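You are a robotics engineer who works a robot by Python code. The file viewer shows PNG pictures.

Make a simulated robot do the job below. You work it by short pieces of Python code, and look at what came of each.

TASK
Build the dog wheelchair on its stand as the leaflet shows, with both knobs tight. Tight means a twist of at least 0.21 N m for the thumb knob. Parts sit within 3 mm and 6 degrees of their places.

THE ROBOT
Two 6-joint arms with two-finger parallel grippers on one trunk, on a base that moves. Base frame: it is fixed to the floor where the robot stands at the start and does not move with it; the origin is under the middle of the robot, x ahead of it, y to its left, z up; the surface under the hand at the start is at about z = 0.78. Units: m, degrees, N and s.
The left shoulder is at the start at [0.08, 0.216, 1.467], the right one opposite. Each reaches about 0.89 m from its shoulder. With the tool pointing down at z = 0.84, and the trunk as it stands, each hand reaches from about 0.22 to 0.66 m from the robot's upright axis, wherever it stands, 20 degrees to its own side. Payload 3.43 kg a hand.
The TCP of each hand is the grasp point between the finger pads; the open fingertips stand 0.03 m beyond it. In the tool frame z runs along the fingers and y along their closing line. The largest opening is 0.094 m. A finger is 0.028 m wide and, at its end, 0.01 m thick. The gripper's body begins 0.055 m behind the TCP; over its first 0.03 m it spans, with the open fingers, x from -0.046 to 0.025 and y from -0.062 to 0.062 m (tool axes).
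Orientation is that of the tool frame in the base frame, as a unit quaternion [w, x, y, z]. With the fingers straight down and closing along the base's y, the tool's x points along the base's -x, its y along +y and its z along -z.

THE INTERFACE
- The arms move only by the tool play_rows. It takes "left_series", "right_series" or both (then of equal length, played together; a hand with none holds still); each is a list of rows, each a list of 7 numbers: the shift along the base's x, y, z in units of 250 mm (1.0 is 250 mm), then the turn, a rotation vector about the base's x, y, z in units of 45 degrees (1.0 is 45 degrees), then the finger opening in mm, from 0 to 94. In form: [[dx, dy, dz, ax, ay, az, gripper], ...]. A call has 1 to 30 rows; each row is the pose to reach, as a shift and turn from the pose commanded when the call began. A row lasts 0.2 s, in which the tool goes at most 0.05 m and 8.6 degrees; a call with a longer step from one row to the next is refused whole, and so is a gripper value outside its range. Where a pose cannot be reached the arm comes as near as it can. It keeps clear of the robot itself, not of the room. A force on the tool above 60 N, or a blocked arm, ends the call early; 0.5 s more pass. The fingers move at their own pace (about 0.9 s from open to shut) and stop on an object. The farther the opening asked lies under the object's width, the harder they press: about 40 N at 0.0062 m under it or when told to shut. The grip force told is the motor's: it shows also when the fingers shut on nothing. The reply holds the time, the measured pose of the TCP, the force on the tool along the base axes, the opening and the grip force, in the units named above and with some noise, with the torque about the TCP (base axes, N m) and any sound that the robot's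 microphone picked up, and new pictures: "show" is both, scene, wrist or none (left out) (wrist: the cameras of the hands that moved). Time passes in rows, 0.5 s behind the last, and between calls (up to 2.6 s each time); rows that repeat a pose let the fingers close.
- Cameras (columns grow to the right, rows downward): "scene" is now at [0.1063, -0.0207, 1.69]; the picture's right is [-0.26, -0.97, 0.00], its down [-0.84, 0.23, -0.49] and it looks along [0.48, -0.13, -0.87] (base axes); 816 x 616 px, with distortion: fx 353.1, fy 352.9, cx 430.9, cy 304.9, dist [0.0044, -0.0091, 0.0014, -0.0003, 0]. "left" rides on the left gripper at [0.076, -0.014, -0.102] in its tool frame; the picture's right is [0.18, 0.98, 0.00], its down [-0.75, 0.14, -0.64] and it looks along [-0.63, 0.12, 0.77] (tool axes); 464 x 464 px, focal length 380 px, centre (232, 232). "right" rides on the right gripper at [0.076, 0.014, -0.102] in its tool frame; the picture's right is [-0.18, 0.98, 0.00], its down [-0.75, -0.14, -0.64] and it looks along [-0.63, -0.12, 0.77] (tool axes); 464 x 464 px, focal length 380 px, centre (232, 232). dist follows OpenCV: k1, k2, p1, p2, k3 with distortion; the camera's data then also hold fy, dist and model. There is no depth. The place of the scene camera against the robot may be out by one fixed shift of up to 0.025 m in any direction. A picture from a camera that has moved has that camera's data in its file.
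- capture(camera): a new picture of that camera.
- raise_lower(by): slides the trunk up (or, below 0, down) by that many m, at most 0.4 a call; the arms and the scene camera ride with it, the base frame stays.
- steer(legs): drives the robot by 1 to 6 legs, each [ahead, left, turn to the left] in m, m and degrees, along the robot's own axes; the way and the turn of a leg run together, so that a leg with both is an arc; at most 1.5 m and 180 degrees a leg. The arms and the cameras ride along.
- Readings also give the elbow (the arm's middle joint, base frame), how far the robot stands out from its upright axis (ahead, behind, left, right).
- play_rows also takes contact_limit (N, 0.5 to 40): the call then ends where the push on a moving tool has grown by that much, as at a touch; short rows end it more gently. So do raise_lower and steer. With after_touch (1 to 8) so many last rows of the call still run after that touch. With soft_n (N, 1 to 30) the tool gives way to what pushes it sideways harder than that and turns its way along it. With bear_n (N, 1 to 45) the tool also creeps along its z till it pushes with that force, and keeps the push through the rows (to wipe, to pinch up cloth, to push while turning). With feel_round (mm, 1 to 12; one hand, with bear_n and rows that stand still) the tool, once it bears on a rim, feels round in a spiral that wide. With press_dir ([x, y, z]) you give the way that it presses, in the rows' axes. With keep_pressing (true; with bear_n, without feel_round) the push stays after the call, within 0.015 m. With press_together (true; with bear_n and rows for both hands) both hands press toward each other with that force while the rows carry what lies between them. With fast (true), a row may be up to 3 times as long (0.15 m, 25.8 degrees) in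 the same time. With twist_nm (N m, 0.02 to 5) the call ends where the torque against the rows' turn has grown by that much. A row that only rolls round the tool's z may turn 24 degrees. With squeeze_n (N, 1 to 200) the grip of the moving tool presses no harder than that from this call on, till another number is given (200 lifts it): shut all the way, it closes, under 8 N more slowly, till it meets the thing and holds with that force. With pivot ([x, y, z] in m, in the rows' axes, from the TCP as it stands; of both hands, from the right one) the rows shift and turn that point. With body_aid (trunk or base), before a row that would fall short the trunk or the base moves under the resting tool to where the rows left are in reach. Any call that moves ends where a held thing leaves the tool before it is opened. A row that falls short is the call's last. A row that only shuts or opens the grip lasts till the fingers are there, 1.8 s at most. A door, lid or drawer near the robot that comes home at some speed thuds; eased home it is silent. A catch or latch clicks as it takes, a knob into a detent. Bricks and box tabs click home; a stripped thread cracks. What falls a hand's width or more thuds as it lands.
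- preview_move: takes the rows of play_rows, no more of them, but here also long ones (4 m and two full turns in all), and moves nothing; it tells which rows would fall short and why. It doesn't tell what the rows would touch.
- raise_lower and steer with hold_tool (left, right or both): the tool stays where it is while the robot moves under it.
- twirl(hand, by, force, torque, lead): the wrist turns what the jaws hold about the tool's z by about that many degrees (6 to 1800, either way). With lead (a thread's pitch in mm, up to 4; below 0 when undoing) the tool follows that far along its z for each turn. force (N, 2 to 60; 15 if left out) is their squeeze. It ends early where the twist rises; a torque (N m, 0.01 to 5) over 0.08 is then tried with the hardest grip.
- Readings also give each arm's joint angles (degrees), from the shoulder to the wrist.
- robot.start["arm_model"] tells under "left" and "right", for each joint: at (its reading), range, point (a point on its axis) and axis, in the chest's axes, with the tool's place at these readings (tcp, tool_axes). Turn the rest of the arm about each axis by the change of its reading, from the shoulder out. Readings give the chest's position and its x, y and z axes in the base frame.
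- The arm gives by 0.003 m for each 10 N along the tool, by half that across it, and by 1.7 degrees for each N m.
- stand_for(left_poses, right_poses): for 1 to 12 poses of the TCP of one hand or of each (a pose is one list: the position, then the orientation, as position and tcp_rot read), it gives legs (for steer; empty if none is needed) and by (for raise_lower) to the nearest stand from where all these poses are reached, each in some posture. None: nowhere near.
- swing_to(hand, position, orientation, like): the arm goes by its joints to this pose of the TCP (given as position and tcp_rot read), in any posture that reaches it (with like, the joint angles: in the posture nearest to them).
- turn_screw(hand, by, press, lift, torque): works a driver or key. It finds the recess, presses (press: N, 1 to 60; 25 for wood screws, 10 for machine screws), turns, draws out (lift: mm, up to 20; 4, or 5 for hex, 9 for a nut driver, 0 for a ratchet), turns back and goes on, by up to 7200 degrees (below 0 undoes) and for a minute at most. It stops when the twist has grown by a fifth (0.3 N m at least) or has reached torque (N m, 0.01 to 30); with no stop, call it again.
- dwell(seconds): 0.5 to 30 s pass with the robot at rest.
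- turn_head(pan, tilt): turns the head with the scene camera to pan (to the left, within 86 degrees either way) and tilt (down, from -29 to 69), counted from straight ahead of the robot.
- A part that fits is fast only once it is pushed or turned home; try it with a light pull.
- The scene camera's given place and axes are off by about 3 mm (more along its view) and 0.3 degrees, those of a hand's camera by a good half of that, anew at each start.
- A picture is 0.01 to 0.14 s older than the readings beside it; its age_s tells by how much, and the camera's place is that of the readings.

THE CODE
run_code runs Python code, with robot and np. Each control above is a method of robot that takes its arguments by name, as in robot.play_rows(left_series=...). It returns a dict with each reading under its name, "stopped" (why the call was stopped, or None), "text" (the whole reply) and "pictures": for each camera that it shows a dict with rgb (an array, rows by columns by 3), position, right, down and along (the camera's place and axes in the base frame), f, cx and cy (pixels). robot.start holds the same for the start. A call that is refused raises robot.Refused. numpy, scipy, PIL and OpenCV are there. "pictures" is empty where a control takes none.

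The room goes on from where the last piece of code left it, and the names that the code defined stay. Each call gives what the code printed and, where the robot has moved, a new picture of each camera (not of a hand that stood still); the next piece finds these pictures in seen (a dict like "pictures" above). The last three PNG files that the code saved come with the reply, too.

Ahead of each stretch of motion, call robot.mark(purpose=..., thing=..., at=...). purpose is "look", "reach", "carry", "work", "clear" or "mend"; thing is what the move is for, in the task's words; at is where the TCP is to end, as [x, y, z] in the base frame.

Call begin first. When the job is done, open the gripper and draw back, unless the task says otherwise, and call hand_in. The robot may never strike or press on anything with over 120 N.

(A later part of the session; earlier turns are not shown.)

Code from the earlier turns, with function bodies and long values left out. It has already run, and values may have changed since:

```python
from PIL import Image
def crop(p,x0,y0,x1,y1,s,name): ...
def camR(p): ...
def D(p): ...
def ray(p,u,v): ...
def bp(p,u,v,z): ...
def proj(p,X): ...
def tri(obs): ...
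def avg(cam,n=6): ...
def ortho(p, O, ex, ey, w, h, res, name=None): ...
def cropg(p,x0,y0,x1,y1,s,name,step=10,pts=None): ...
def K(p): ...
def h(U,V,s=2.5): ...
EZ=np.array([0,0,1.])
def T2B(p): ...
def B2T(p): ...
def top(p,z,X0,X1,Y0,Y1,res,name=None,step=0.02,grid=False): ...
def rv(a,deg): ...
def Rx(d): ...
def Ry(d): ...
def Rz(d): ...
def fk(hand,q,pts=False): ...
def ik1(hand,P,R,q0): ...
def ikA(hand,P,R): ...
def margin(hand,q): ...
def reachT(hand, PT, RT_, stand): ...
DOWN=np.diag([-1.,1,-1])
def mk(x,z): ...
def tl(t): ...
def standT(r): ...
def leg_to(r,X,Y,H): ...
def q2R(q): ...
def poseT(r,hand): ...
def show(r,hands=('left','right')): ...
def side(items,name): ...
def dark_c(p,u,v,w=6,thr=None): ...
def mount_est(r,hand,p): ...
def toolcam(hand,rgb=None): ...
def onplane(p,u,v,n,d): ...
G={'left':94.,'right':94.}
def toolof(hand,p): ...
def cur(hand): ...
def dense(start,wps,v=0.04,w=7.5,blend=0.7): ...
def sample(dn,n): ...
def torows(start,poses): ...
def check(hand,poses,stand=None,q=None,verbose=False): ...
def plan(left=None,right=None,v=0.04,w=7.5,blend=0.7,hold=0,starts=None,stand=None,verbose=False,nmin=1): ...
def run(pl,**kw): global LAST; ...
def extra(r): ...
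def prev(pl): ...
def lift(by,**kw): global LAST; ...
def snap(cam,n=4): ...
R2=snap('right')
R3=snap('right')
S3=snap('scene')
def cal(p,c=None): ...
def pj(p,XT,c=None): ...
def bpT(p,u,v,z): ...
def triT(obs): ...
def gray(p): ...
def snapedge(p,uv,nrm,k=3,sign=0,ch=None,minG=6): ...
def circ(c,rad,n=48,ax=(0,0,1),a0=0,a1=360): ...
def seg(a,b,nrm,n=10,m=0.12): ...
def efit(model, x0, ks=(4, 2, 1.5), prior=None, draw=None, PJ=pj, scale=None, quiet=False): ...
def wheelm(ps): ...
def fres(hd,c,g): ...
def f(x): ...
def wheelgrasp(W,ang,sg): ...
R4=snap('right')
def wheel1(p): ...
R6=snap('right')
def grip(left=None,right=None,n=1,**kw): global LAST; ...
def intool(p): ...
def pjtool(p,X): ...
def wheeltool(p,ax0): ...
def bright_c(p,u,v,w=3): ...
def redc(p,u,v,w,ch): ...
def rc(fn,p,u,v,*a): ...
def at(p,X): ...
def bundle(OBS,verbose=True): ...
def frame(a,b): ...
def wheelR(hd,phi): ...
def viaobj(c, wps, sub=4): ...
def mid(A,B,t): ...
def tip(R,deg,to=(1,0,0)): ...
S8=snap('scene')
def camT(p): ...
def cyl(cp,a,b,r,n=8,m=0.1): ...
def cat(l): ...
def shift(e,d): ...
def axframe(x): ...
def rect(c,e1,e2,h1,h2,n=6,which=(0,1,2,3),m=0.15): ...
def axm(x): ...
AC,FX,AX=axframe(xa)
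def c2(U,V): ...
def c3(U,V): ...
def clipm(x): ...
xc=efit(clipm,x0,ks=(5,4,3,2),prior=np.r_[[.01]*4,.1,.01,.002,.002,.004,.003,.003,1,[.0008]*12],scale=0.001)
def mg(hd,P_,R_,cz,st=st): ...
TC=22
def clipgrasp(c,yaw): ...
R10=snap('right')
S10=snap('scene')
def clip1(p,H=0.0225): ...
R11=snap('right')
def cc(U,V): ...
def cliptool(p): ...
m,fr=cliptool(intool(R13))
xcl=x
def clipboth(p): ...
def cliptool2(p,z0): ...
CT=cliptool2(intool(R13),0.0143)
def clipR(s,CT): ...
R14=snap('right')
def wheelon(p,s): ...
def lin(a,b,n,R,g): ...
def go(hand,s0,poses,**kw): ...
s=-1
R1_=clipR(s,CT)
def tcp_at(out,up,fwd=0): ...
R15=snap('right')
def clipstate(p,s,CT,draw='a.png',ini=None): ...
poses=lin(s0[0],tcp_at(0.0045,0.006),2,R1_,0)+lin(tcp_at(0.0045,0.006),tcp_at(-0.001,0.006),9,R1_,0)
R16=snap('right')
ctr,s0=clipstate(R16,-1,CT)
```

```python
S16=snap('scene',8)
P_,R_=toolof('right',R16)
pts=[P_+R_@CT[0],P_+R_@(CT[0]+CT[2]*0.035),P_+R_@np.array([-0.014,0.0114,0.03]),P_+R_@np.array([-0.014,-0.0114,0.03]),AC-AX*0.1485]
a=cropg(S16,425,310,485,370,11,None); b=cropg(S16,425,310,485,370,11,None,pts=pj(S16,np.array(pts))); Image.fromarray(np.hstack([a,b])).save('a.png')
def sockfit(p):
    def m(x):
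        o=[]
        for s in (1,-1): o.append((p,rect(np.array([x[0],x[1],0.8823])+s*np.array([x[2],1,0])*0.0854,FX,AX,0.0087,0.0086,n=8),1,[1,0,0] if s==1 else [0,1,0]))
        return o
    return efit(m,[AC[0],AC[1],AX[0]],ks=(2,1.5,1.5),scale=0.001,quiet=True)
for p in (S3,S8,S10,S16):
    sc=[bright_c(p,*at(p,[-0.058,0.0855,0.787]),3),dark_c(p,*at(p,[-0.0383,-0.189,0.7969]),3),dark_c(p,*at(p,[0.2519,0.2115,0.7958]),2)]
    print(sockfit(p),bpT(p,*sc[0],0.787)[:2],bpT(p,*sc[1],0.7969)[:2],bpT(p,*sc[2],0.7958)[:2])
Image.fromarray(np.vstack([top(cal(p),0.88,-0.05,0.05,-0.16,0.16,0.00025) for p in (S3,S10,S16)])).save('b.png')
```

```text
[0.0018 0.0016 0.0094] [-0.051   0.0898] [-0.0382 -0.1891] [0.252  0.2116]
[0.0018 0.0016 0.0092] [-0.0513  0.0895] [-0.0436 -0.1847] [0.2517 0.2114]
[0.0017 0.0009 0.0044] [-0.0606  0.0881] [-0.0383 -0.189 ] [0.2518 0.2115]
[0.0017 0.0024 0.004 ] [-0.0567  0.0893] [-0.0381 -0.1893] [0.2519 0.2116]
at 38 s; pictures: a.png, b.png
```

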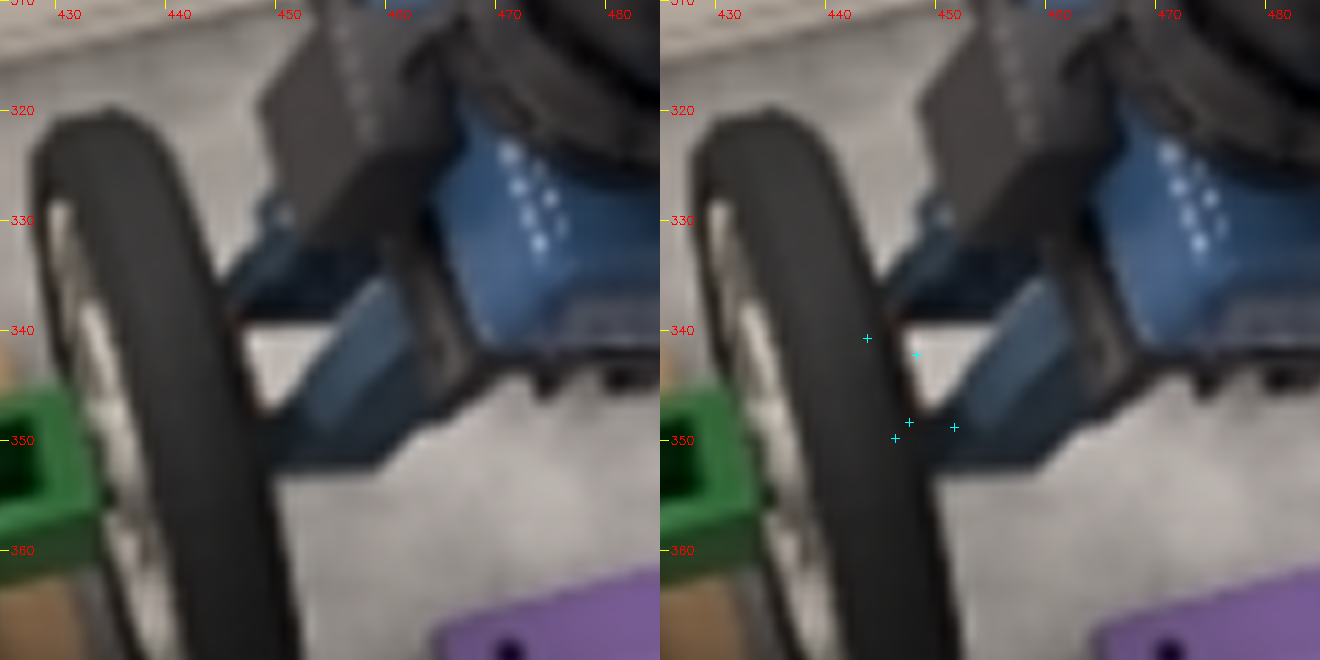

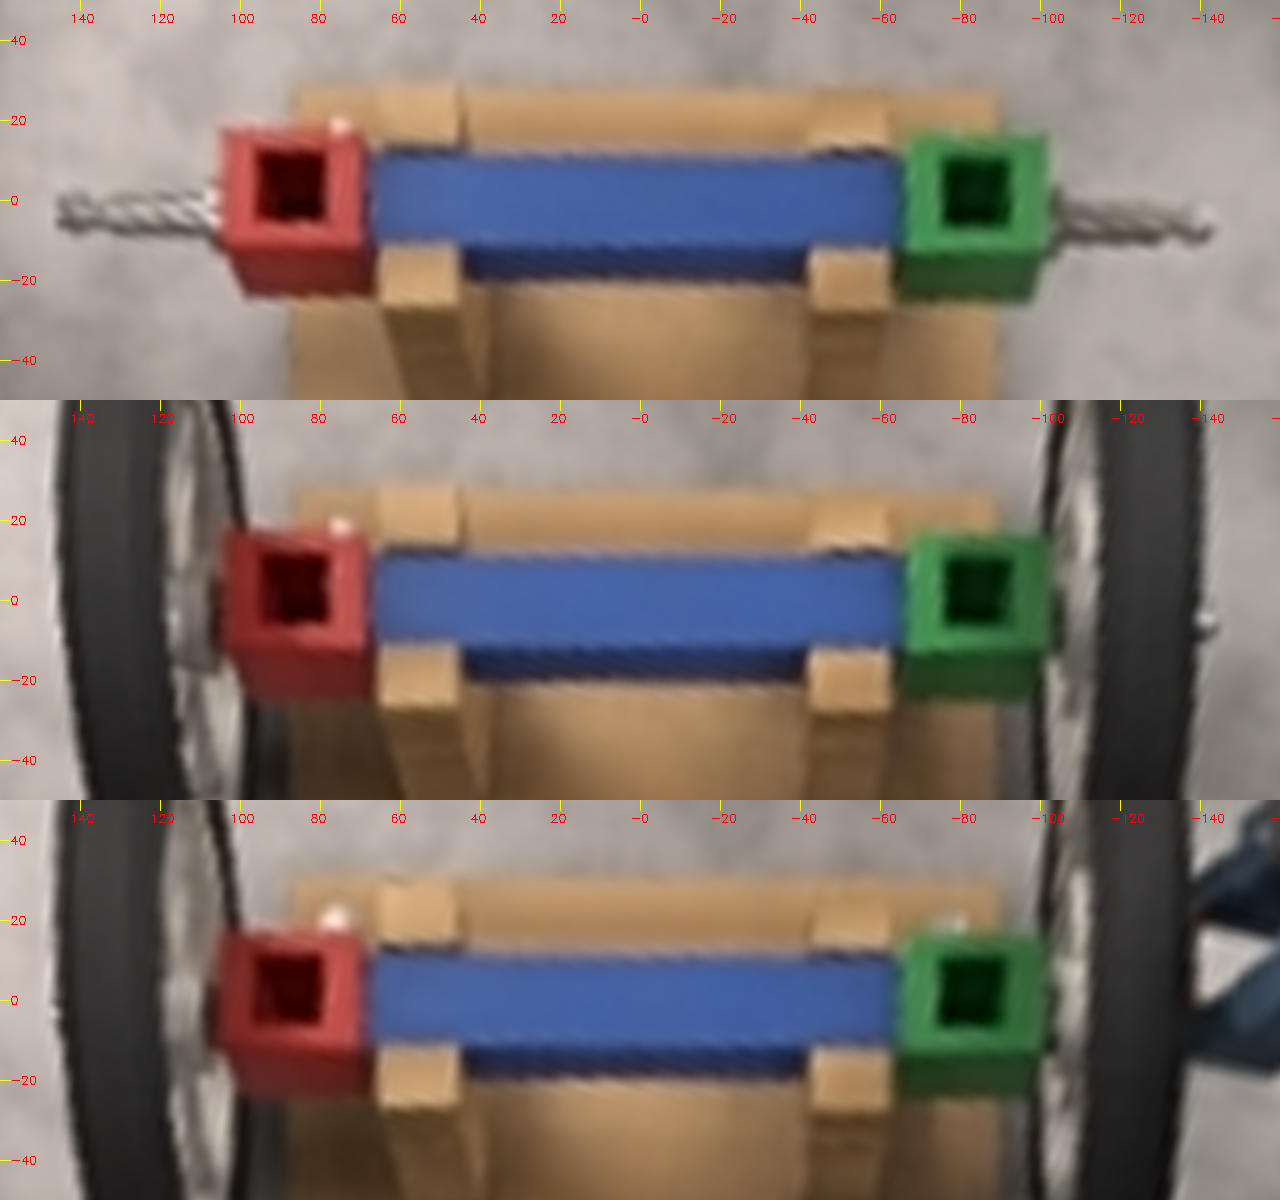

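```python
HP=[R2,R3,R4,R6,R10,R11]
def holdm(x):
    o=[];E=x[18:].reshape(-1,3); yaw,zt,hw,ht,Hh=x[4:9]; f=np.array([np.cos(yaw),np.sin(yaw),0]); l=np.cross(EZ,f)
    px,py,pz,pw,wx,wz,ww=x[11:18]
    for p,e in zip(HP,E):
        if p in HP[:0] or any(p is q for q in HP[:4]): o+=[(a,shift(b,e),c,d) for a,b,c,d in wheelm([p])([x[9],x[10],0.803,0.0585,0.0532,0.806,0.014])]
        cp=HC[id(p)]
        for k in (0,1):
            if p is R6 and k==1: continue
            c=np.array([x[2*k],x[2*k+1],zt]); L=[]
            if not (p is R6 or (p is R4 and k==1)): L+=[rect(c,f,l,ht,hw,which=(0,1),m=0.25)]
            for s in (1,-1):
                if p is R11 and k==1 and s==1: continue
                if p is R6 and s==1: continue
                ff=-1 if s*((cp-c)@l)<hw+0.002 else 1
                L.append(seg(c+ff*f*ht+s*l*hw-EZ*0.005,c+ff*f*ht+s*l*hw-EZ*Hh*0.9,s*l))
            if k==0: L.append(seg(c-f*ht-l*0.003-EZ*Hh,c-f*ht+l*0.003-EZ*Hh,-EZ,5))
            o.append((p,shift(cat(L),e),0,None))
        q=np.array([px,py,pz]); w=q+f*wx
        L=[seg(q-l*pw,q+l*pw,EZ),seg(q-l*pw+EZ*(0.78-pz),q+l*pw+EZ*(0.78-pz),-EZ),seg(q+l*pw,q+l*pw+f*0.025,l),seg(w-l*ww,w+l*ww,-EZ),seg(w+l*ww,w+l*ww+EZ*wz,l,5)]
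        if cp[1]>-0.42: L+=[seg(q-l*pw,q-l*pw+f*0.025,-l),seg(w-l*ww,w-l*ww+EZ*wz,-l,5)]
        else: L+=[seg(q-l*pw+EZ*(0.78-pz),q-l*pw+f*0.025+EZ*(0.78-pz),-l)]
        o.append((p,shift(cat(L),e),0,None))
    return o
HC={id(p):camT(p) for p in HP}
a=bpT(R11,275.5,108.5,0.786);b=bpT(R11,180.3,126,0.786);wa=bpT(R11,265,133.3,0.786);wb=bpT(R11,201.7,144.5,0.786);print(a,b,wa,wb,bpT(R11,274.5,99.3,0.78))
x0=np.r_[0.2119,-0.403,0.2592,-0.3973,np.radians(7),0.824,0.0113,0.0026,0.022,0.1793,-0.5265,(a+b)[:2]/2,0.786,np.linalg.norm(a-b)/2,np.linalg.norm((wa+wb-a-b)/2),0.01,np.linalg.norm(wa-wb)/2,xc[12:],0,0.001,0.002,0,0,0]
xh=efit(holdm,x0,ks=(5,4,3,2,1.5),prior=np.r_[[.01]*4,.1,.01,.002,.002,.004,.003,.003,[.005]*5,.001,.005,[.0012]*18],scale=0.001); print((xh*1000).round(1))
ims=[]
for p,(u,v,w) in ((R2,(320,65,60)),(R3,(350,135,75)),(R4,(385,190,85)),(R10,(230,135,90)),(R11,(230,180,90)),(R6,(400,215,70))):
    U=np.vstack([pj(p,m[1][0]) for m in holdm(xh) if m[0] is p]); ims.append(cropg(p,u-w,v-w,u+w,v+w,450/(2*w),None,pts=U)[:449,:449])
Image.fromarray(np.vstack([np.hstack(ims[:3]),np.hstack(ims[3:])])).save('a.png')
P_,R_=toolof('right',R11); print(R_.T@(np.array([xh[0],xh[1],xh[5]])+xh[-3:]-P_))
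```

```text
[ 0.1903 -0.3849  0.786 ] [ 0.195  -0.4236  0.786 ] [ 0.2038 -0.3888  0.786 ] [ 0.2072 -0.4164  0.786 ] [ 0.1912 -0.3846  0.78  ]
  fit n 958 median|res| 0.19
[ 213.1 -402.6  260.6 -396.9  122.2  822.5   11.3    2.6   22.8  179.3 -526.5  193.3 -404.7  785.2   19.8   12.6   10.    13.9    0.3   -0.6    0.8
    0.8    0.2    0.9   -0.8    0.8   -0.7   -0.3   -0.2    0.7    0.7    0.5    2.    -0.7    0.4    0.6]
[-0.0167 -0.0006  0.0179]
at 38 s; pictures: a.png
```

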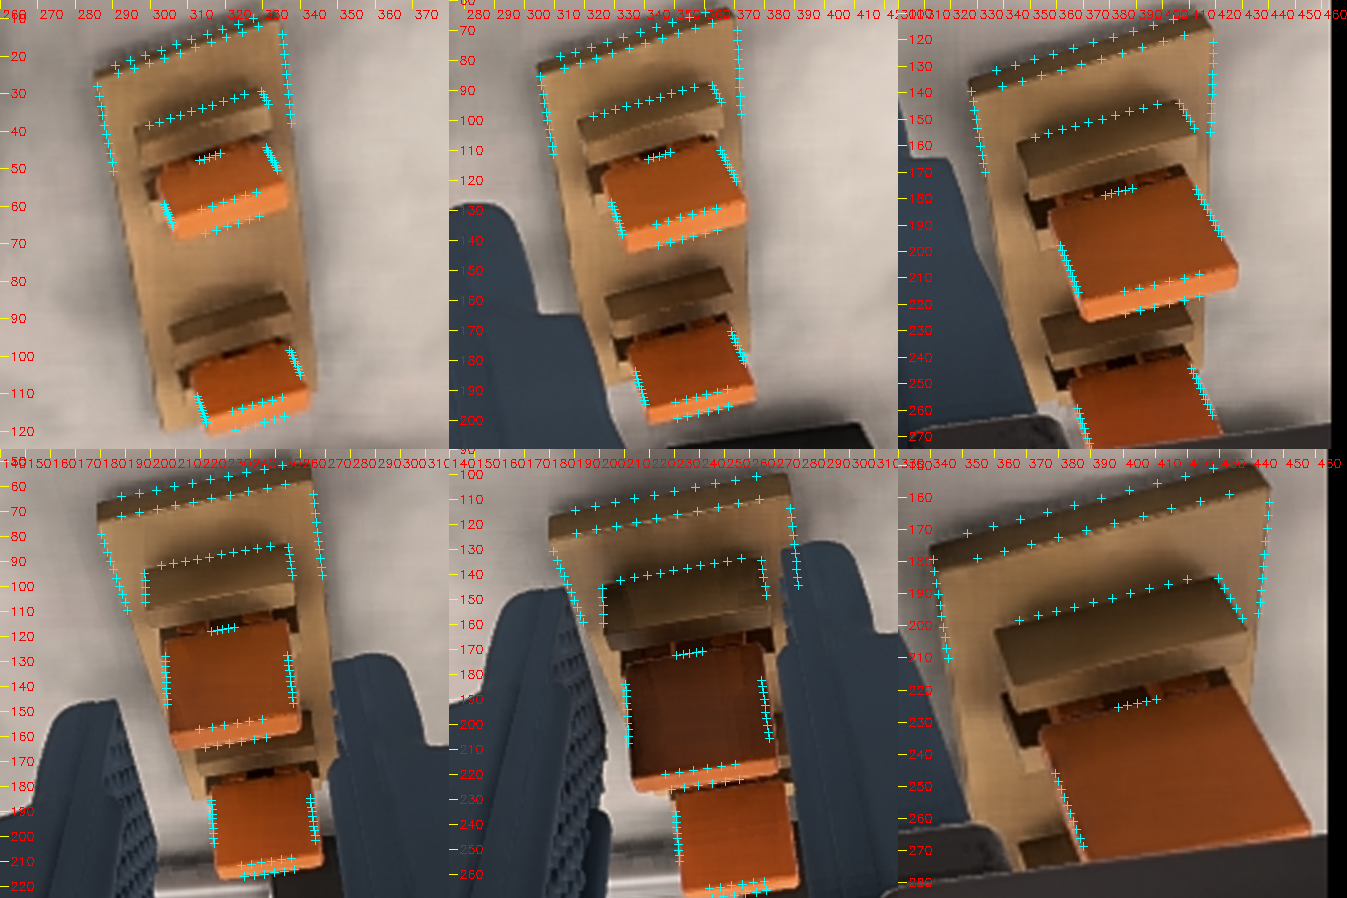

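```python
c,f,l,u=fr(np.r_[-0.0163,0.0,0.0181,0,-0.007]); CT=(c-u*0.0363,f,u); print(CT)
ctr,s0=clipstate(R16,-1,CT)
p1=s0[0]+s*AX*0.0016-FX*0.0005; R_=s0[1]
robot.mark(purpose='work',thing='first clip',at=list(T2B(p1-EZ*0.012)))
r=go('right',s0,lin(s0[0],p1,1,R_,0)+lin(p1,p1-EZ*0.0135,12,R_,0),contact_limit=12)
R17=snap('right'); ctr,s0=clipstate(R17,-1,CT,ini=ctr)
cropg(R17,190,95,290,195,10,'b.png')
```

```text
(array([-0.0027, -0.0001,  0.0518]), array([-0.9272,  0.0065,  0.3746]), array([-0.3746,  0.0026, -0.9272]))
  fit n 97 median|res| 0.12
  fit n 25 median|res| 0.15
hub face rel axle fwd 0.0001 along -0.1316 up 0.0007 tilt [-0.0686 -0.1462] stub end [0.0147 0.    ]
tip rel hub face: fwd 0.0012 out 0.0026 up 0.0020
t 41.0 stopped None stand [-0.4094  0.0031  0.7     1.4208]
  right [ 0.0004 -0.1578  0.9027] z [ 0.     0.375 -0.927] x [-0.016 -0.927 -0.375] F [ 0.4 -0.7  3.3] M [0.11 0.01 0.08] w 0.0228 40.3 q [4.2, -4.2, 0.0, 107.2, 22.8, -103.4, -87.4]
right joints allow a turn about the tool's z of: [260.0, -80.0] | heard: snap
  fit n 85 median|res| 0.07
  fit n 23 median|res| 0.14
hub face rel axle fwd 0.0004 along -0.1326 up 0.0016 tilt [-0.4069  0.0856] stub end [0.0143 0.0003]
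tip rel hub face: fwd 0.0001 out 0.0037 up -0.0096
at 41 s; pictures: scene, right, b.png
```

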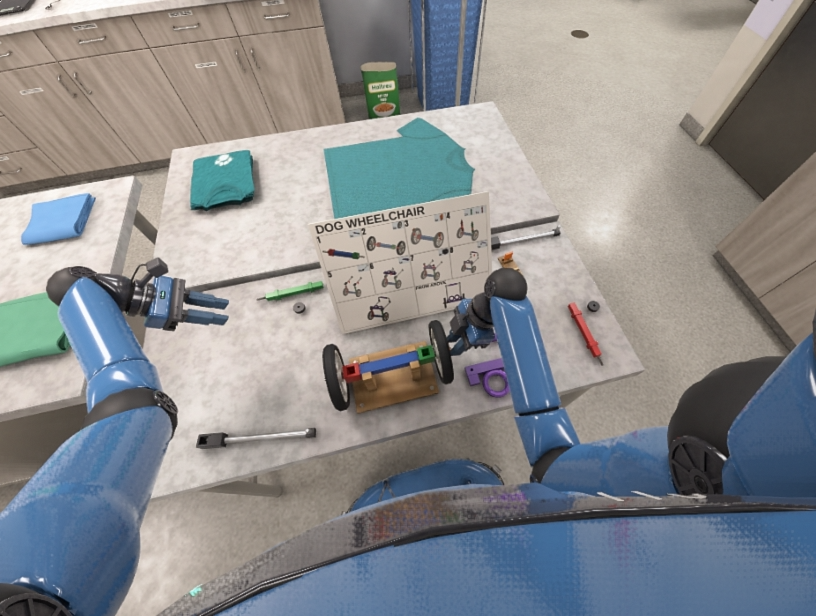

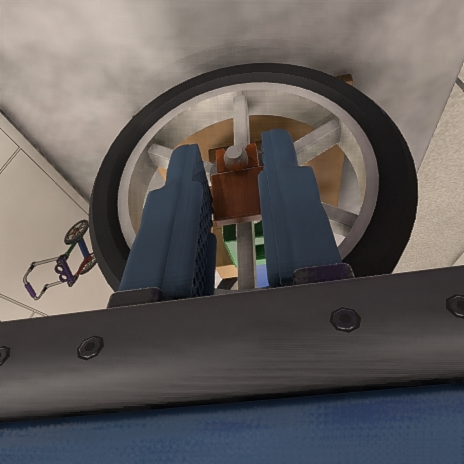

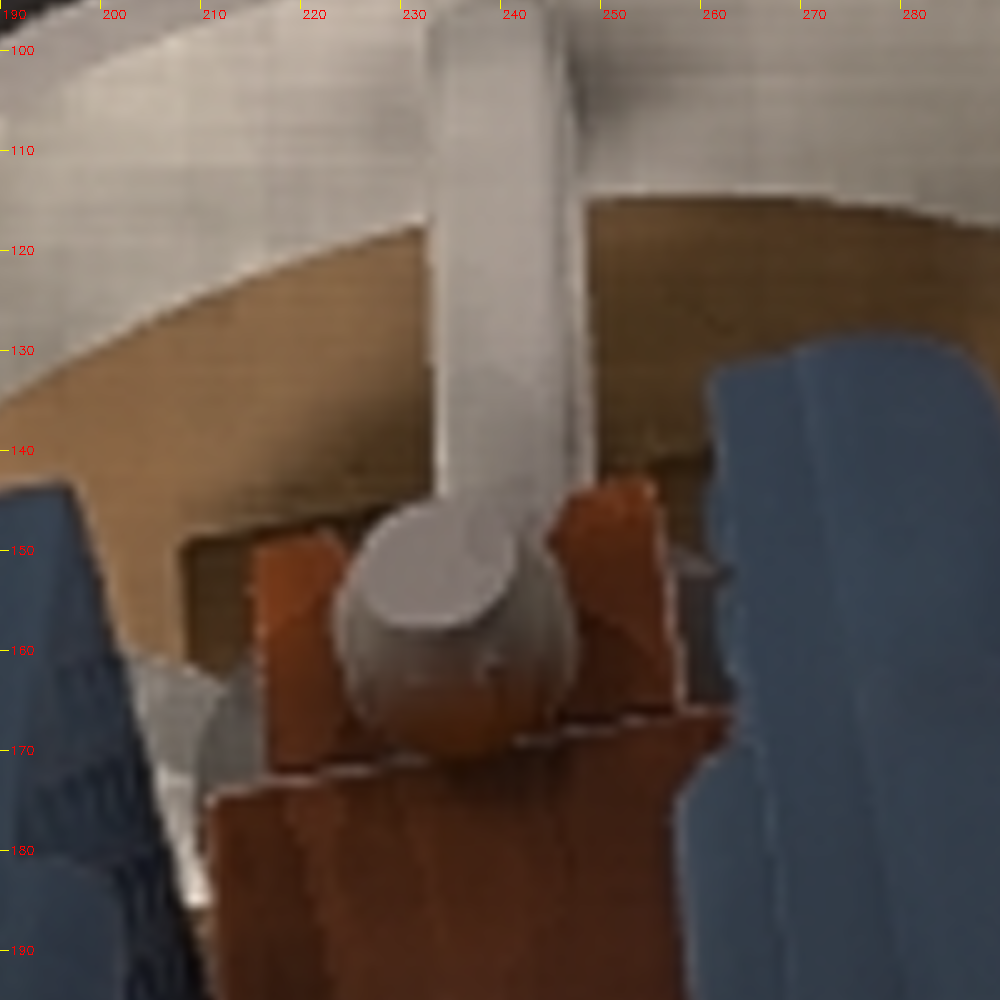

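```python
def clipgrasp(c,yaw):
    R=Rz(yaw)@Ry(-TC)@DOWN; f=Rz(yaw)[:,0]; Cn=np.array([c[0],c[1],0.8085])+0.0035*f
    return Cn+0.014*R[:,0]-0.030*R[:,2],R
pc,Rc_=clipgrasp(xh[2:4],7.0); print(pc)
robot.mark(purpose='clear',thing='first clip',at=list(T2B(s0[0]-AX*0.03+EZ*0.015)))
r=grip(right=31)
R18=snap('right'); s0=toolof('right',R18)
w=[(s0[0]-AX*0.028+EZ*0.014,s0[1],31,0.02),([0.03,-0.25,0.925],mid(s0[1],Rc_,0.2),31),([0.13,-0.385,0.905],mid(s0[1],Rc_,0.8),31),([0.2,-0.401,0.885],Rc_,31),(pc+[-0.003,0,0.032],Rc_,31,0.03)]
pl=plan(right=w,starts={'right':s0}); prev(pl)
robot.mark(purpose='reach',thing='second clip',at=list(T2B(pc)))
r=run(pl)
R19=snap('right');S19=snap('scene')
def holder1(p,k):
    def m(x):
        y=xh.copy(); e=np.array(x[:3]); yaw,zt,hw,ht,Hh=y[4:9]; f=np.array([np.cos(yaw),np.sin(yaw),0]); l=np.cross(EZ,f); px,py,pz,pw,wx,wz,ww=y[11:18]
        q=np.array([px,py,pz]); w=q+f*wx; c=np.array([y[2],y[3],zt]); hw=0.0118
        L=[seg(q-l*pw,q+l*pw,EZ),seg(q-l*pw+EZ*(0.78-pz),q+l*pw+EZ*(0.78-pz),-EZ),seg(q+l*pw,q+l*pw+f*0.05,l),seg(q-l*pw,q-l*pw+f*0.05,-l),seg(w-l*ww,w+l*ww,-EZ),seg(w-l*ww+f*0.048,w+l*ww+f*0.048,-EZ)]
        c=c+f*x[3]+l*x[4]
        L+=[rect(c,f,l,ht,hw,which=(0,1),m=0.25),seg(c-f*ht+l*hw-EZ*0.003,c-f*ht+l*hw-EZ*Hh,l),seg(c-f*ht-l*hw-EZ*0.003,c-f*ht-l*hw-EZ*Hh,-l)]
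        return [(p,shift(cat(L),e),0,None)]
    return m
x=efit(holder1(R19,1),np.zeros(5),ks=(6,4,2,1.5),prior=[.003,.003,.0015,.001,.001],scale=0.001,draw='a.png'); print(x,toolof('right',R19)[0]-pc)
cropg(S19,420,305,490,395,9,'b.png')
```

```text
[ 0.24   -0.3994  0.8311]
t 42.0 stopped None stand [-0.4094  0.003   0.6     1.4213]
  right [ 0.001 -0.159  0.901] z [ 0.003  0.374 -0.928] x [-0.023 -0.927 -0.374] F [ 0.7 -0.4 -0.4] M [0.02 0.02 0.02] w 0.0306 0.1 q [4.1, -4.3, 0.0, 107.2, 22.5, -103.1, -87.1]
right joints allow a turn about the tool's z of: [260.0, -80.0]
 check right rows 16 min margin 8.1 max step 9.9 elbow z 1.06 unreach [] end q [ 23.  30.   0.  53.  12. -64. -32.]
every row is in reach
t 45.5 stopped None stand [-0.4094  0.003   0.6     1.4214]
  right [ 0.2357 -0.3966  0.8617] z [ 0.369  0.046 -0.928] x [-0.921 -0.116 -0.372] F [-0.8  0.8  0.7] M [-0.02 -0.02 -0.04] w 0.0306 0.1 q [22.1, 29.8, 0.0, 53.7, 11.5, -64.7, -31.9]
right joints allow a turn about the tool's z of: [200.0, -140.0]
  fit n 60 median|res| 0.13
[-0.0001 -0.001   0.0002  0.0003  0.0004] [-0.0041  0.001   0.0319]
at 46 s; pictures: scene, right, a.png, b.png
```

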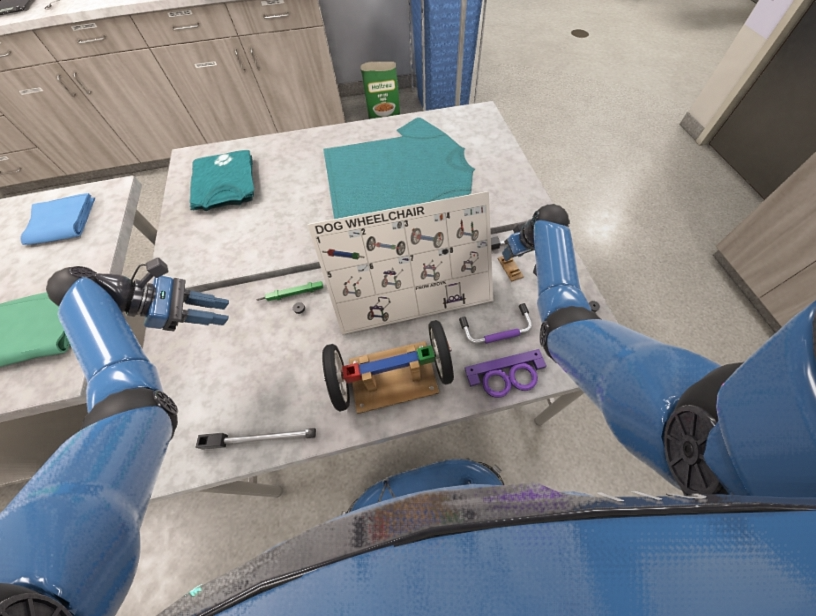

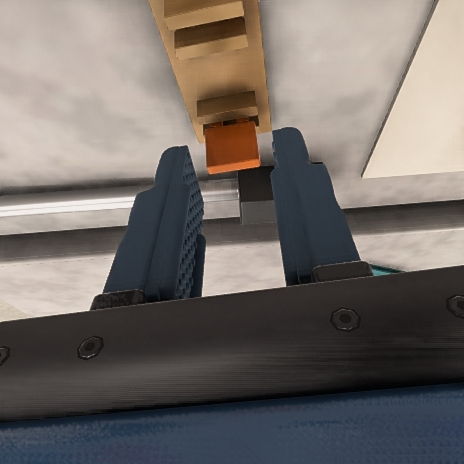

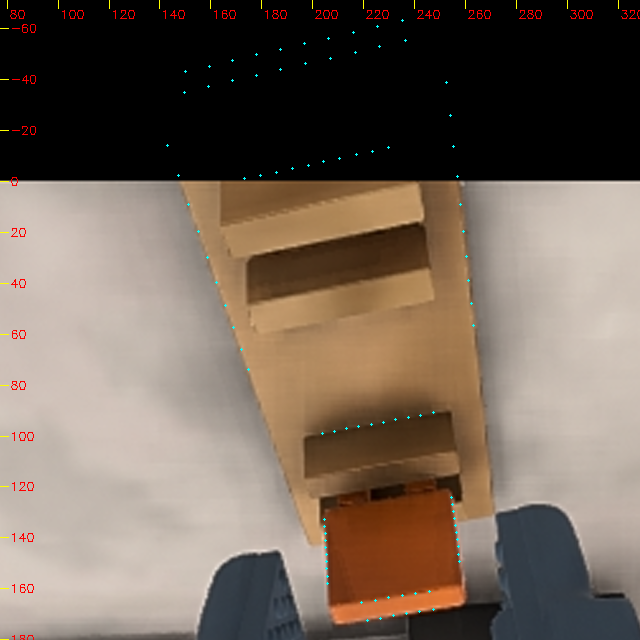

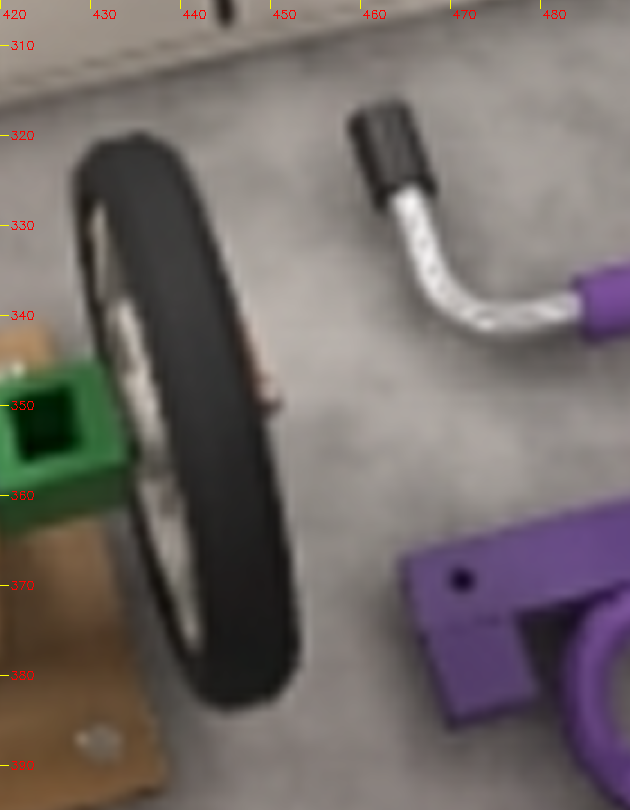

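```python
s0=toolof('right',R19); d=np.array([0.0043,-0.0016,-0.0317])
pl=plan(right=[(s0[0]+d*[1,1,0.35],Rc_,31),(s0[0]+d,Rc_,31)],starts={'right':s0},v=0.012)
r=run(pl,contact_limit=5)
R20=snap('right')
if not r['stopped']:
    x=efit(holder1(R20,1),np.zeros(5),ks=(6,4,2,1.5),prior=[.003,.003,.001,.001,.001],scale=0.001,draw='a.png'); P_,R_=toolof('right',R20)
    ctop=R_.T@(np.array([xh[2],xh[3],xh[5]])+x[:3]+Rz(7)@np.array([x[3],x[4],0])-P_); print(x,ctop)
    r=grip(right=0)
    R21=snap('right')
    s0=cur('right'); s=1; R1_=clipR(1,CT); c=CT[0]; c0=s0[0]+s0[1]@c
    w=viaobj(c,[(c0,s0[1],0),(c0+[0,0,0.03],s0[1],0,0.015),([0.15,-0.385,0.87],s0[1],0),([0.11,-0.25,0.915],mid(s0[1],R1_,0.1),0),([0.12,0.0,0.93],mid(s0[1],R1_,0.4),0),([0.10,0.16,0.915],mid(s0[1],R1_,0.8),0),([0.03,0.163,0.895],R1_,0),(AC+AX*0.148+EZ*0.016,R1_,0,0.02)])
    pl=plan(right=w,starts={'right':s0},v=0.045,verbose=True); prev(pl)
```

```text
check right rows 5 min margin 38.4 max step 3.4 elbow z 1.13 unreach [] end q [ 23.  34.   0.  40.  13. -56. -34.]
t 47.5 stopped None stand [-0.4094  0.003   0.6     1.4214]
  right [ 0.2416 -0.3978  0.8296] z [ 0.375  0.046 -0.926] x [-0.919 -0.118 -0.377] F [ 0.7 -0.5  0.1] M [ 0.04 -0.    0.  ] w 0.0306 0.0 q [22.1, 33.3, 0.0, 41.6, 12.6, -55.9, -34.1]
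right joints allow a turn about the tool's z of: [200.0, -130.0]
  fit n 57 median|res| 0.11
[-0.0007  0.0009  0.0001 -0.      0.0004] [-0.0154 -0.0006  0.0157]
t 48.2 stopped None stand [-0.4094  0.003   0.6     1.4214]
  right [ 0.2418 -0.3978  0.8293] z [ 0.375  0.046 -0.926] x [-0.919 -0.118 -0.377] F [ 0.2 -1.1 -0.2] M [ 0.   -0.01  0.01] w 0.0226 40.0 q [22.1, 33.4, 0.0, 41.4, 12.6, -55.7, -34.1]
right joints allow a turn about the tool's z of: [200.0, -130.0]
    0 [ 0.2398 -0.3975  0.8359] [ 22.  33.   0.  43.  13. -57. -34.] elbow [-0.12 -0.3   1.14]
    1 [ 0.2378 -0.3974  0.8499] [ 22.  31.   0.  49.  12. -61. -33.] elbow [-0.12 -0.29  1.13]
    2 [ 0.223  -0.3961  0.8668] [ 23.  27.   0.  59.  12. -67. -32.] elbow [-0.15 -0.29  1.12]
    3 [ 0.1895 -0.393   0.886 ] [ 24.  20.   0.  73.  12. -74. -32.] elbow [-0.18 -0.28  1.09]
    4 [ 0.1523 -0.3863  0.9054] [ 25.  14.   0.  86.  12. -80. -32.] elbow [-0.22 -0.26  1.08]
    5 [ 0.1256 -0.3648  0.9222] [ 24.   9.   0.  96.  11. -85. -28.] elbow [-0.24 -0.25  1.07]
    6 [ 0.1107 -0.3275  0.9363] [ 19.   5.   0. 103.   8. -87. -20.] elbow [-0.26 -0.23  1.06]
    7 [ 0.0991 -0.2863  0.9493] [ 13.   2.   0. 109.   5. -89. -11.] elbow [-0.28 -0.22  1.06]
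    8 [ 0.0913 -0.244   0.9595] [  5.  -0.   0. 113.   0. -91.  -1.] elbow [-0.29 -0.21  1.06]
    9 [ 0.0903 -0.2     0.9645] [ -3.  -0.   0. 114.  -4. -92.  11.] elbow [-0.29 -0.21  1.06]
    10 [ 0.0921 -0.1552  0.9672] [-12.   2.   0. 113.  -9. -94.  23.] elbow [-0.28 -0.2   1.06]
    11 [ 0.0944 -0.1104  0.9698] [-19.   4.   0. 110. -14. -96.  34.] elbow [-0.27 -0.19  1.06]
    12 [ 0.0968 -0.0656  0.9724] [-26.   8.   0. 105. -17. -98.  45.] elbow [-0.25 -0.17  1.07]
    13 [ 0.0991 -0.0214  0.9747] [ -32.   13.    0.  100.  -20. -101.   55.] elbow [-0.23 -0.15  1.08]
    14 [0.0999 0.0188 0.9752] [ -36.   18.    0.   93.  -21. -102.   65.] elbow [-0.21 -0.12  1.09]
    15 [0.0987 0.0533 0.9732] [ -40.   22.    0.   86.  -23. -104.   76.] elbow [-0.2 -0.1  1.1]
    16 [0.0969 0.086  0.9704] [ -43.   27.    0.   77.  -23. -104.   87.] elbow [-0.18 -0.07  1.12]
    17 [0.0954 0.1182 0.9675] [ -45.   33.    0.   67.  -22. -104.   98.] elbow [-0.17 -0.05  1.14]
    18 [0.0934 0.1494 0.9646] [ -47.   39.    0.   55.  -21. -102.  109.] elbow [-0.15 -0.02  1.17]
    19 [0.0861 0.173  0.9604] [ -49.   45.    0.   44.  -19. -100.  120.] elbow [-0.14  0.    1.19]
    20 [0.0676 0.1819 0.9539] [ -50.   47.    0.   40.  -17. -101.  129.] elbow [-0.15  0.01  1.2 ]
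    21 [0.0448 0.1834 0.9463] [ -52.   45.    0.   42.  -15. -103.  137.] elbow [-0.15  0.01  1.19]
    22 [0.0244 0.1805 0.9383] [ -53.   42.    0.   46.  -14. -105.  142.] elbow [-0.17  0.    1.18]
    23 [0.0087 0.1743 0.9306] [ -53.   39.    0.   51.  -13. -107.  143.] elbow [-0.18 -0.01  1.16]
    24 [0.0032 0.1717 0.9278] [ -54.   37.    0.   52.  -13. -108.  143.] elbow [-0.18 -0.01  1.16]
 check right rows 25 min margin 7.4 max step 13.9 elbow z 1.06 unreach [] end q [ -54.   37.    0.   52.  -13. -108.  143.]
every row is in reach
at 48 s; pictures: scene, right, a.png
```

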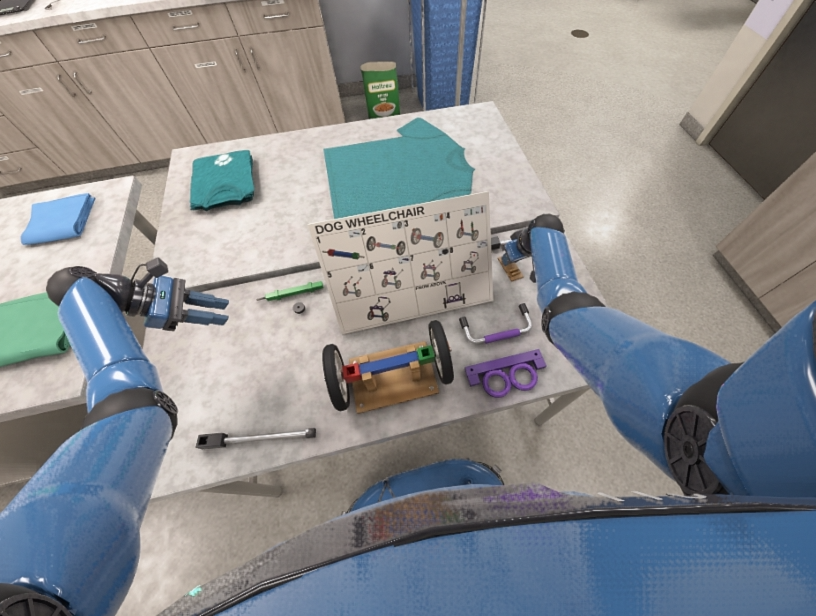

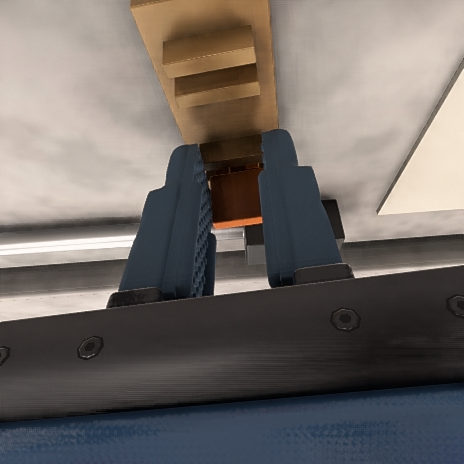

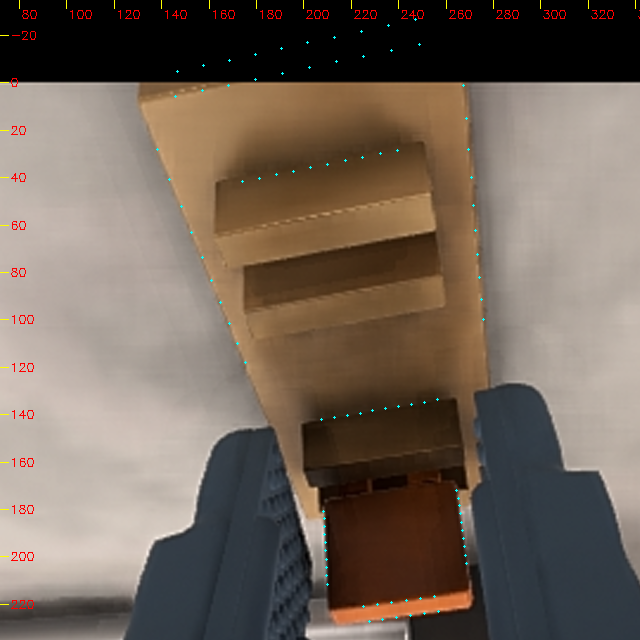

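```python
robot.mark(purpose='carry',thing='second clip',at=list(T2B(w[-1][0])))
r=run(pl)
R22=snap('right');S22=snap('scene')
m,fr=cliptool(intool(R22))
x=efit(m,xcl,ks=(4,3,2,1.5),prior=[.002,.0003,.002,.003,.005,.0003,.0003,.0002,.0002],PJ=pjtool,draw='a.png',scale=0.001); print(x,xcl)
x2=efit(lambda y:m(np.r_[y[0],y[1],0.0163,0,y[2],y[3:]]),np.r_[x[0],x[1],x[4:]],ks=(2,1.5),prior=[.002,.002,.005,.001,.001,.001,.001],PJ=pjtool,scale=0.001); print(x2)
c,f,l,u=fr(np.r_[x2[0],x2[1],0.0163,0,x2[2]]); CT2=(c-u*(x2[3]+x2[4]),f,u); print(CT2)
ctr,s0=clipstate(R22,1,CT2,ini=AC+AX*0.1345)
print(sockfit(S22))
cropg(R22,130,40,330,260,5,'b.png')
```

```text
t 53.7 stopped None stand [-0.4094  0.003   0.6     1.4214]
  right [0.0031 0.1689 0.9259] z [-0.011 -0.373 -0.928] x [ 0.018  0.928 -0.373] F [-0.6  0.8 -0.4] M [ 0.    0.   -0.01] w 0.0227 40.0 q [-53.6, 37.2, 0.0, 52.8, -12.8, -107.8, 143.2]
right joints allow a turn about the tool's z of: [20.0, -310.0]
  fit n 65 median|res| 0.16
[-0.0139  0.0001  0.0136  0.0027 -0.0003  0.0224  0.0135  0.0036  0.0089] [-0.016   0.      0.0181  0.0017 -0.0071  0.0224  0.0138  0.0037  0.0089]
  fit n 44 median|res| 0.13
[-0.0128 -0.      0.0127  0.0215  0.0139  0.0036  0.0088]
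(array([0.0004, 0.0002, 0.0491]), array([-0.9271, -0.0118,  0.3746]), array([-0.3746, -0.0047, -0.9272]))
  fit n 96 median|res| 0.10
  fit n 23 median|res| 0.17
hub face rel axle fwd -0.0013 along 0.1339 up 0.0015 tilt [-0.8482 -0.1405] stub end [0.0147 0.0002]
tip rel hub face: fwd 0.0005 out 0.0145 up 0.0159
[0.0023 0.0024 0.0101]
at 54 s; pictures: scene, right, a.png, b.png
```

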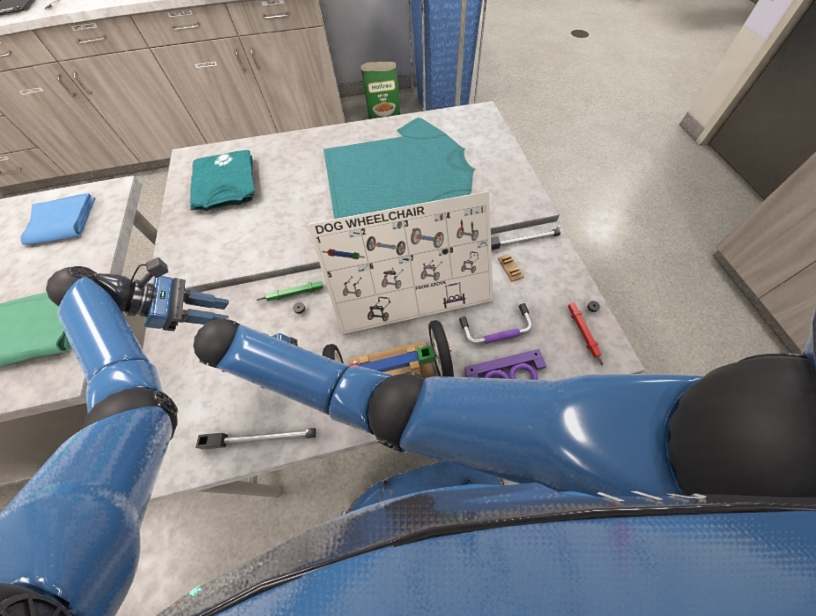

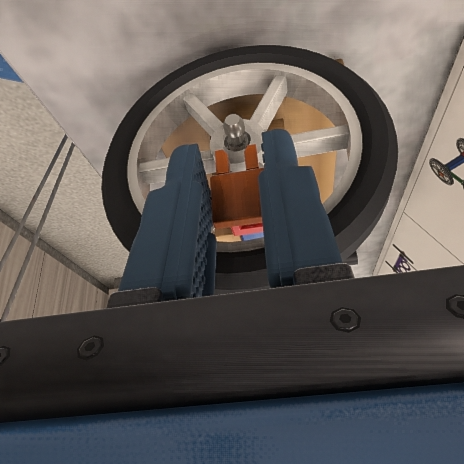

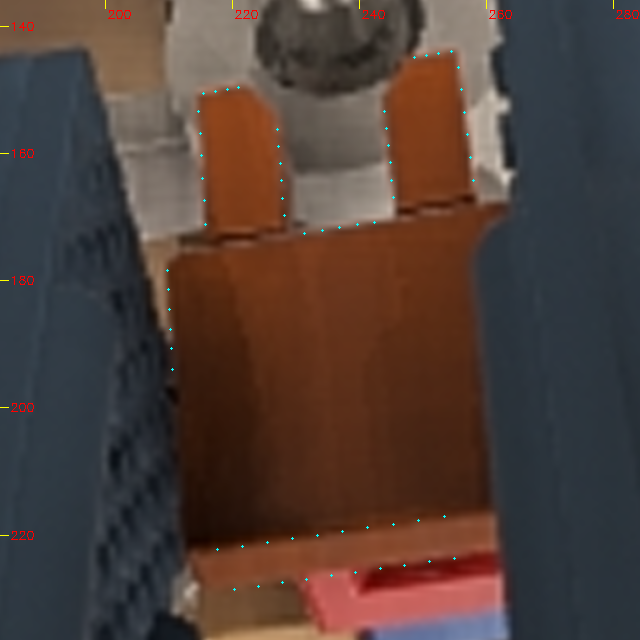

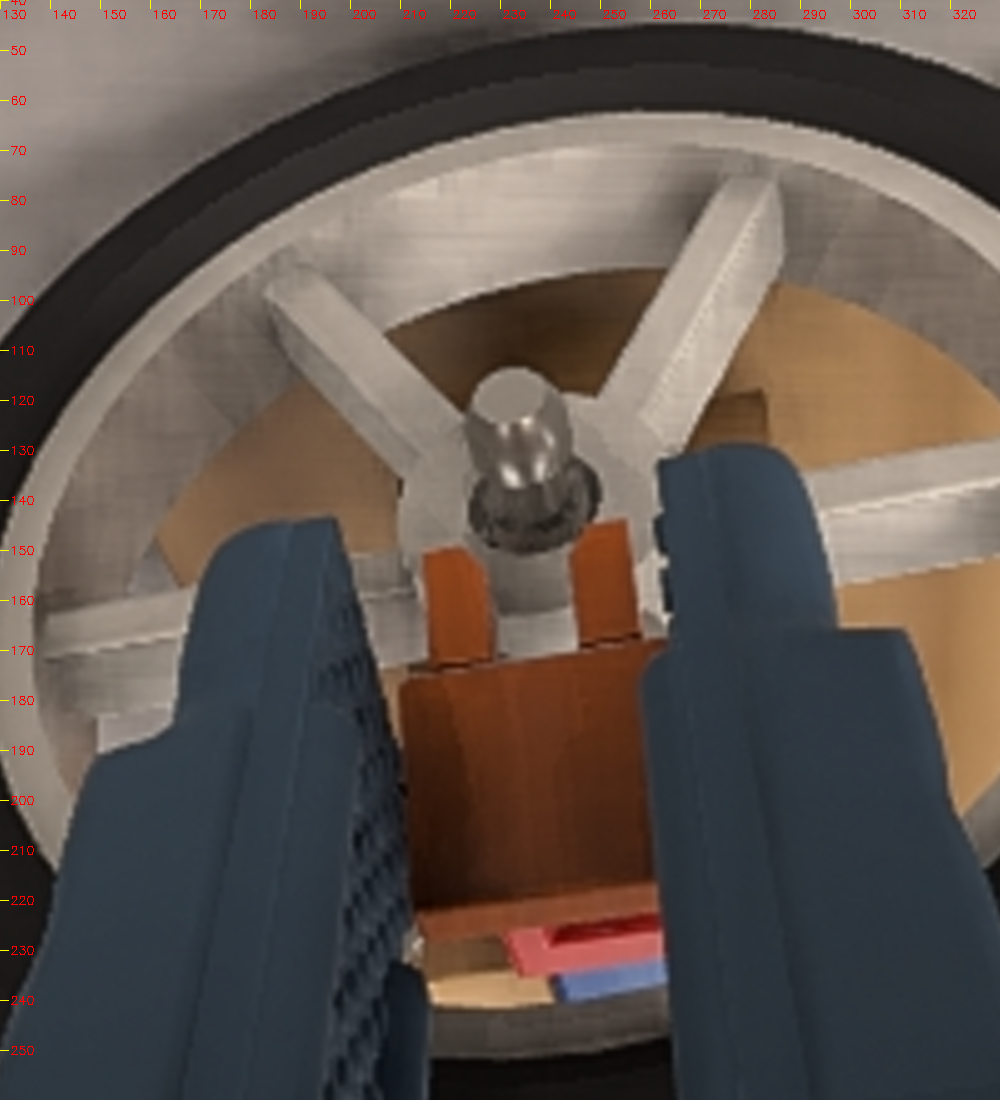

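```python
x2=efit(lambda y:m(np.r_[y[0],y[1],0.015,0,y[2],y[3:]]),np.r_[-0.015,x[1],x[4:]],ks=(3,2,1.5),prior=[.002,.002,.003,.001,.001,.001,.001],PJ=pjtool,scale=0.001); print(x2)
c,f,l,u=fr(np.r_[x2[0],x2[1],0.015,0,x2[2]]); CT=(c-u*(x2[3]+x2[4]),f,u); print(CT)
s=1; ctr,s0=clipstate(R22,1,CT,ini=AC+AX*0.1345); R1_=clipR(s,CT)
poses=lin(s0[0],tcp_at(0.0055,0.0065),4,R1_,0)+lin(tcp_at(0.0055,0.0065),tcp_at(-0.0005,0.0065),10,R1_,0)
r=go('right',s0,poses,contact_limit=3)
R23=snap('right'); ctr,s0=clipstate(R23,1,CT,ini=ctr)
cropg(R23,190,95,290,195,10,'b.png')
```

```text
fit n 62 median|res| 0.14
[-0.015  -0.      0.0003  0.0228  0.0136  0.0037  0.009 ]
(array([-0.0013, -0.    ,  0.0487]), array([-0.9272, -0.0003,  0.3746]), array([-0.3746, -0.0001, -0.9272]))
  fit n 96 median|res| 0.10
  fit n 23 median|res| 0.17
hub face rel axle fwd -0.0013 along 0.1339 up 0.0015 tilt [-0.8482 -0.1405] stub end [0.0147 0.0002]
tip rel hub face: fwd 0.0003 out 0.0129 up 0.0169
t 57.2 stopped stopped in row 14 (right hand): the force on the tool changed by as much as was asked; the commanded pose now lies on the row's line, as far along as the tool got stand [-0.4094  0.003   0.6     1.4214]
  right [0.0047 0.1565 0.9167] z [-0.005 -0.371 -0.929] x [ 0.008  0.929 -0.371] F [ 0.2 -0.8 -0.8] M [ 0.01 -0.02  0.  ] w 0.0227 40.0 q [-52.9, 35.2, 0.0, 54.4, -13.2, -107.2, 142.1]
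right joints allow a turn about the tool's z of: [30.0, -310.0] | stopped in row 14 (right hand): the force on the tool changed by as much as was asked; the commanded pose now lies on the row's line, as far along as the tool got
  fit n 97 median|res| 0.10
  fit n 26 median|res| 0.11
hub face rel axle fwd 0.0005 along 0.1337 up 0.0013 tilt [ 0.0669 -0.1604] stub end [ 0.0147 -0.0001]
tip rel hub face: fwd 0.0003 out 0.0021 up 0.0062
at 57 s; pictures: scene, right, b.png
```

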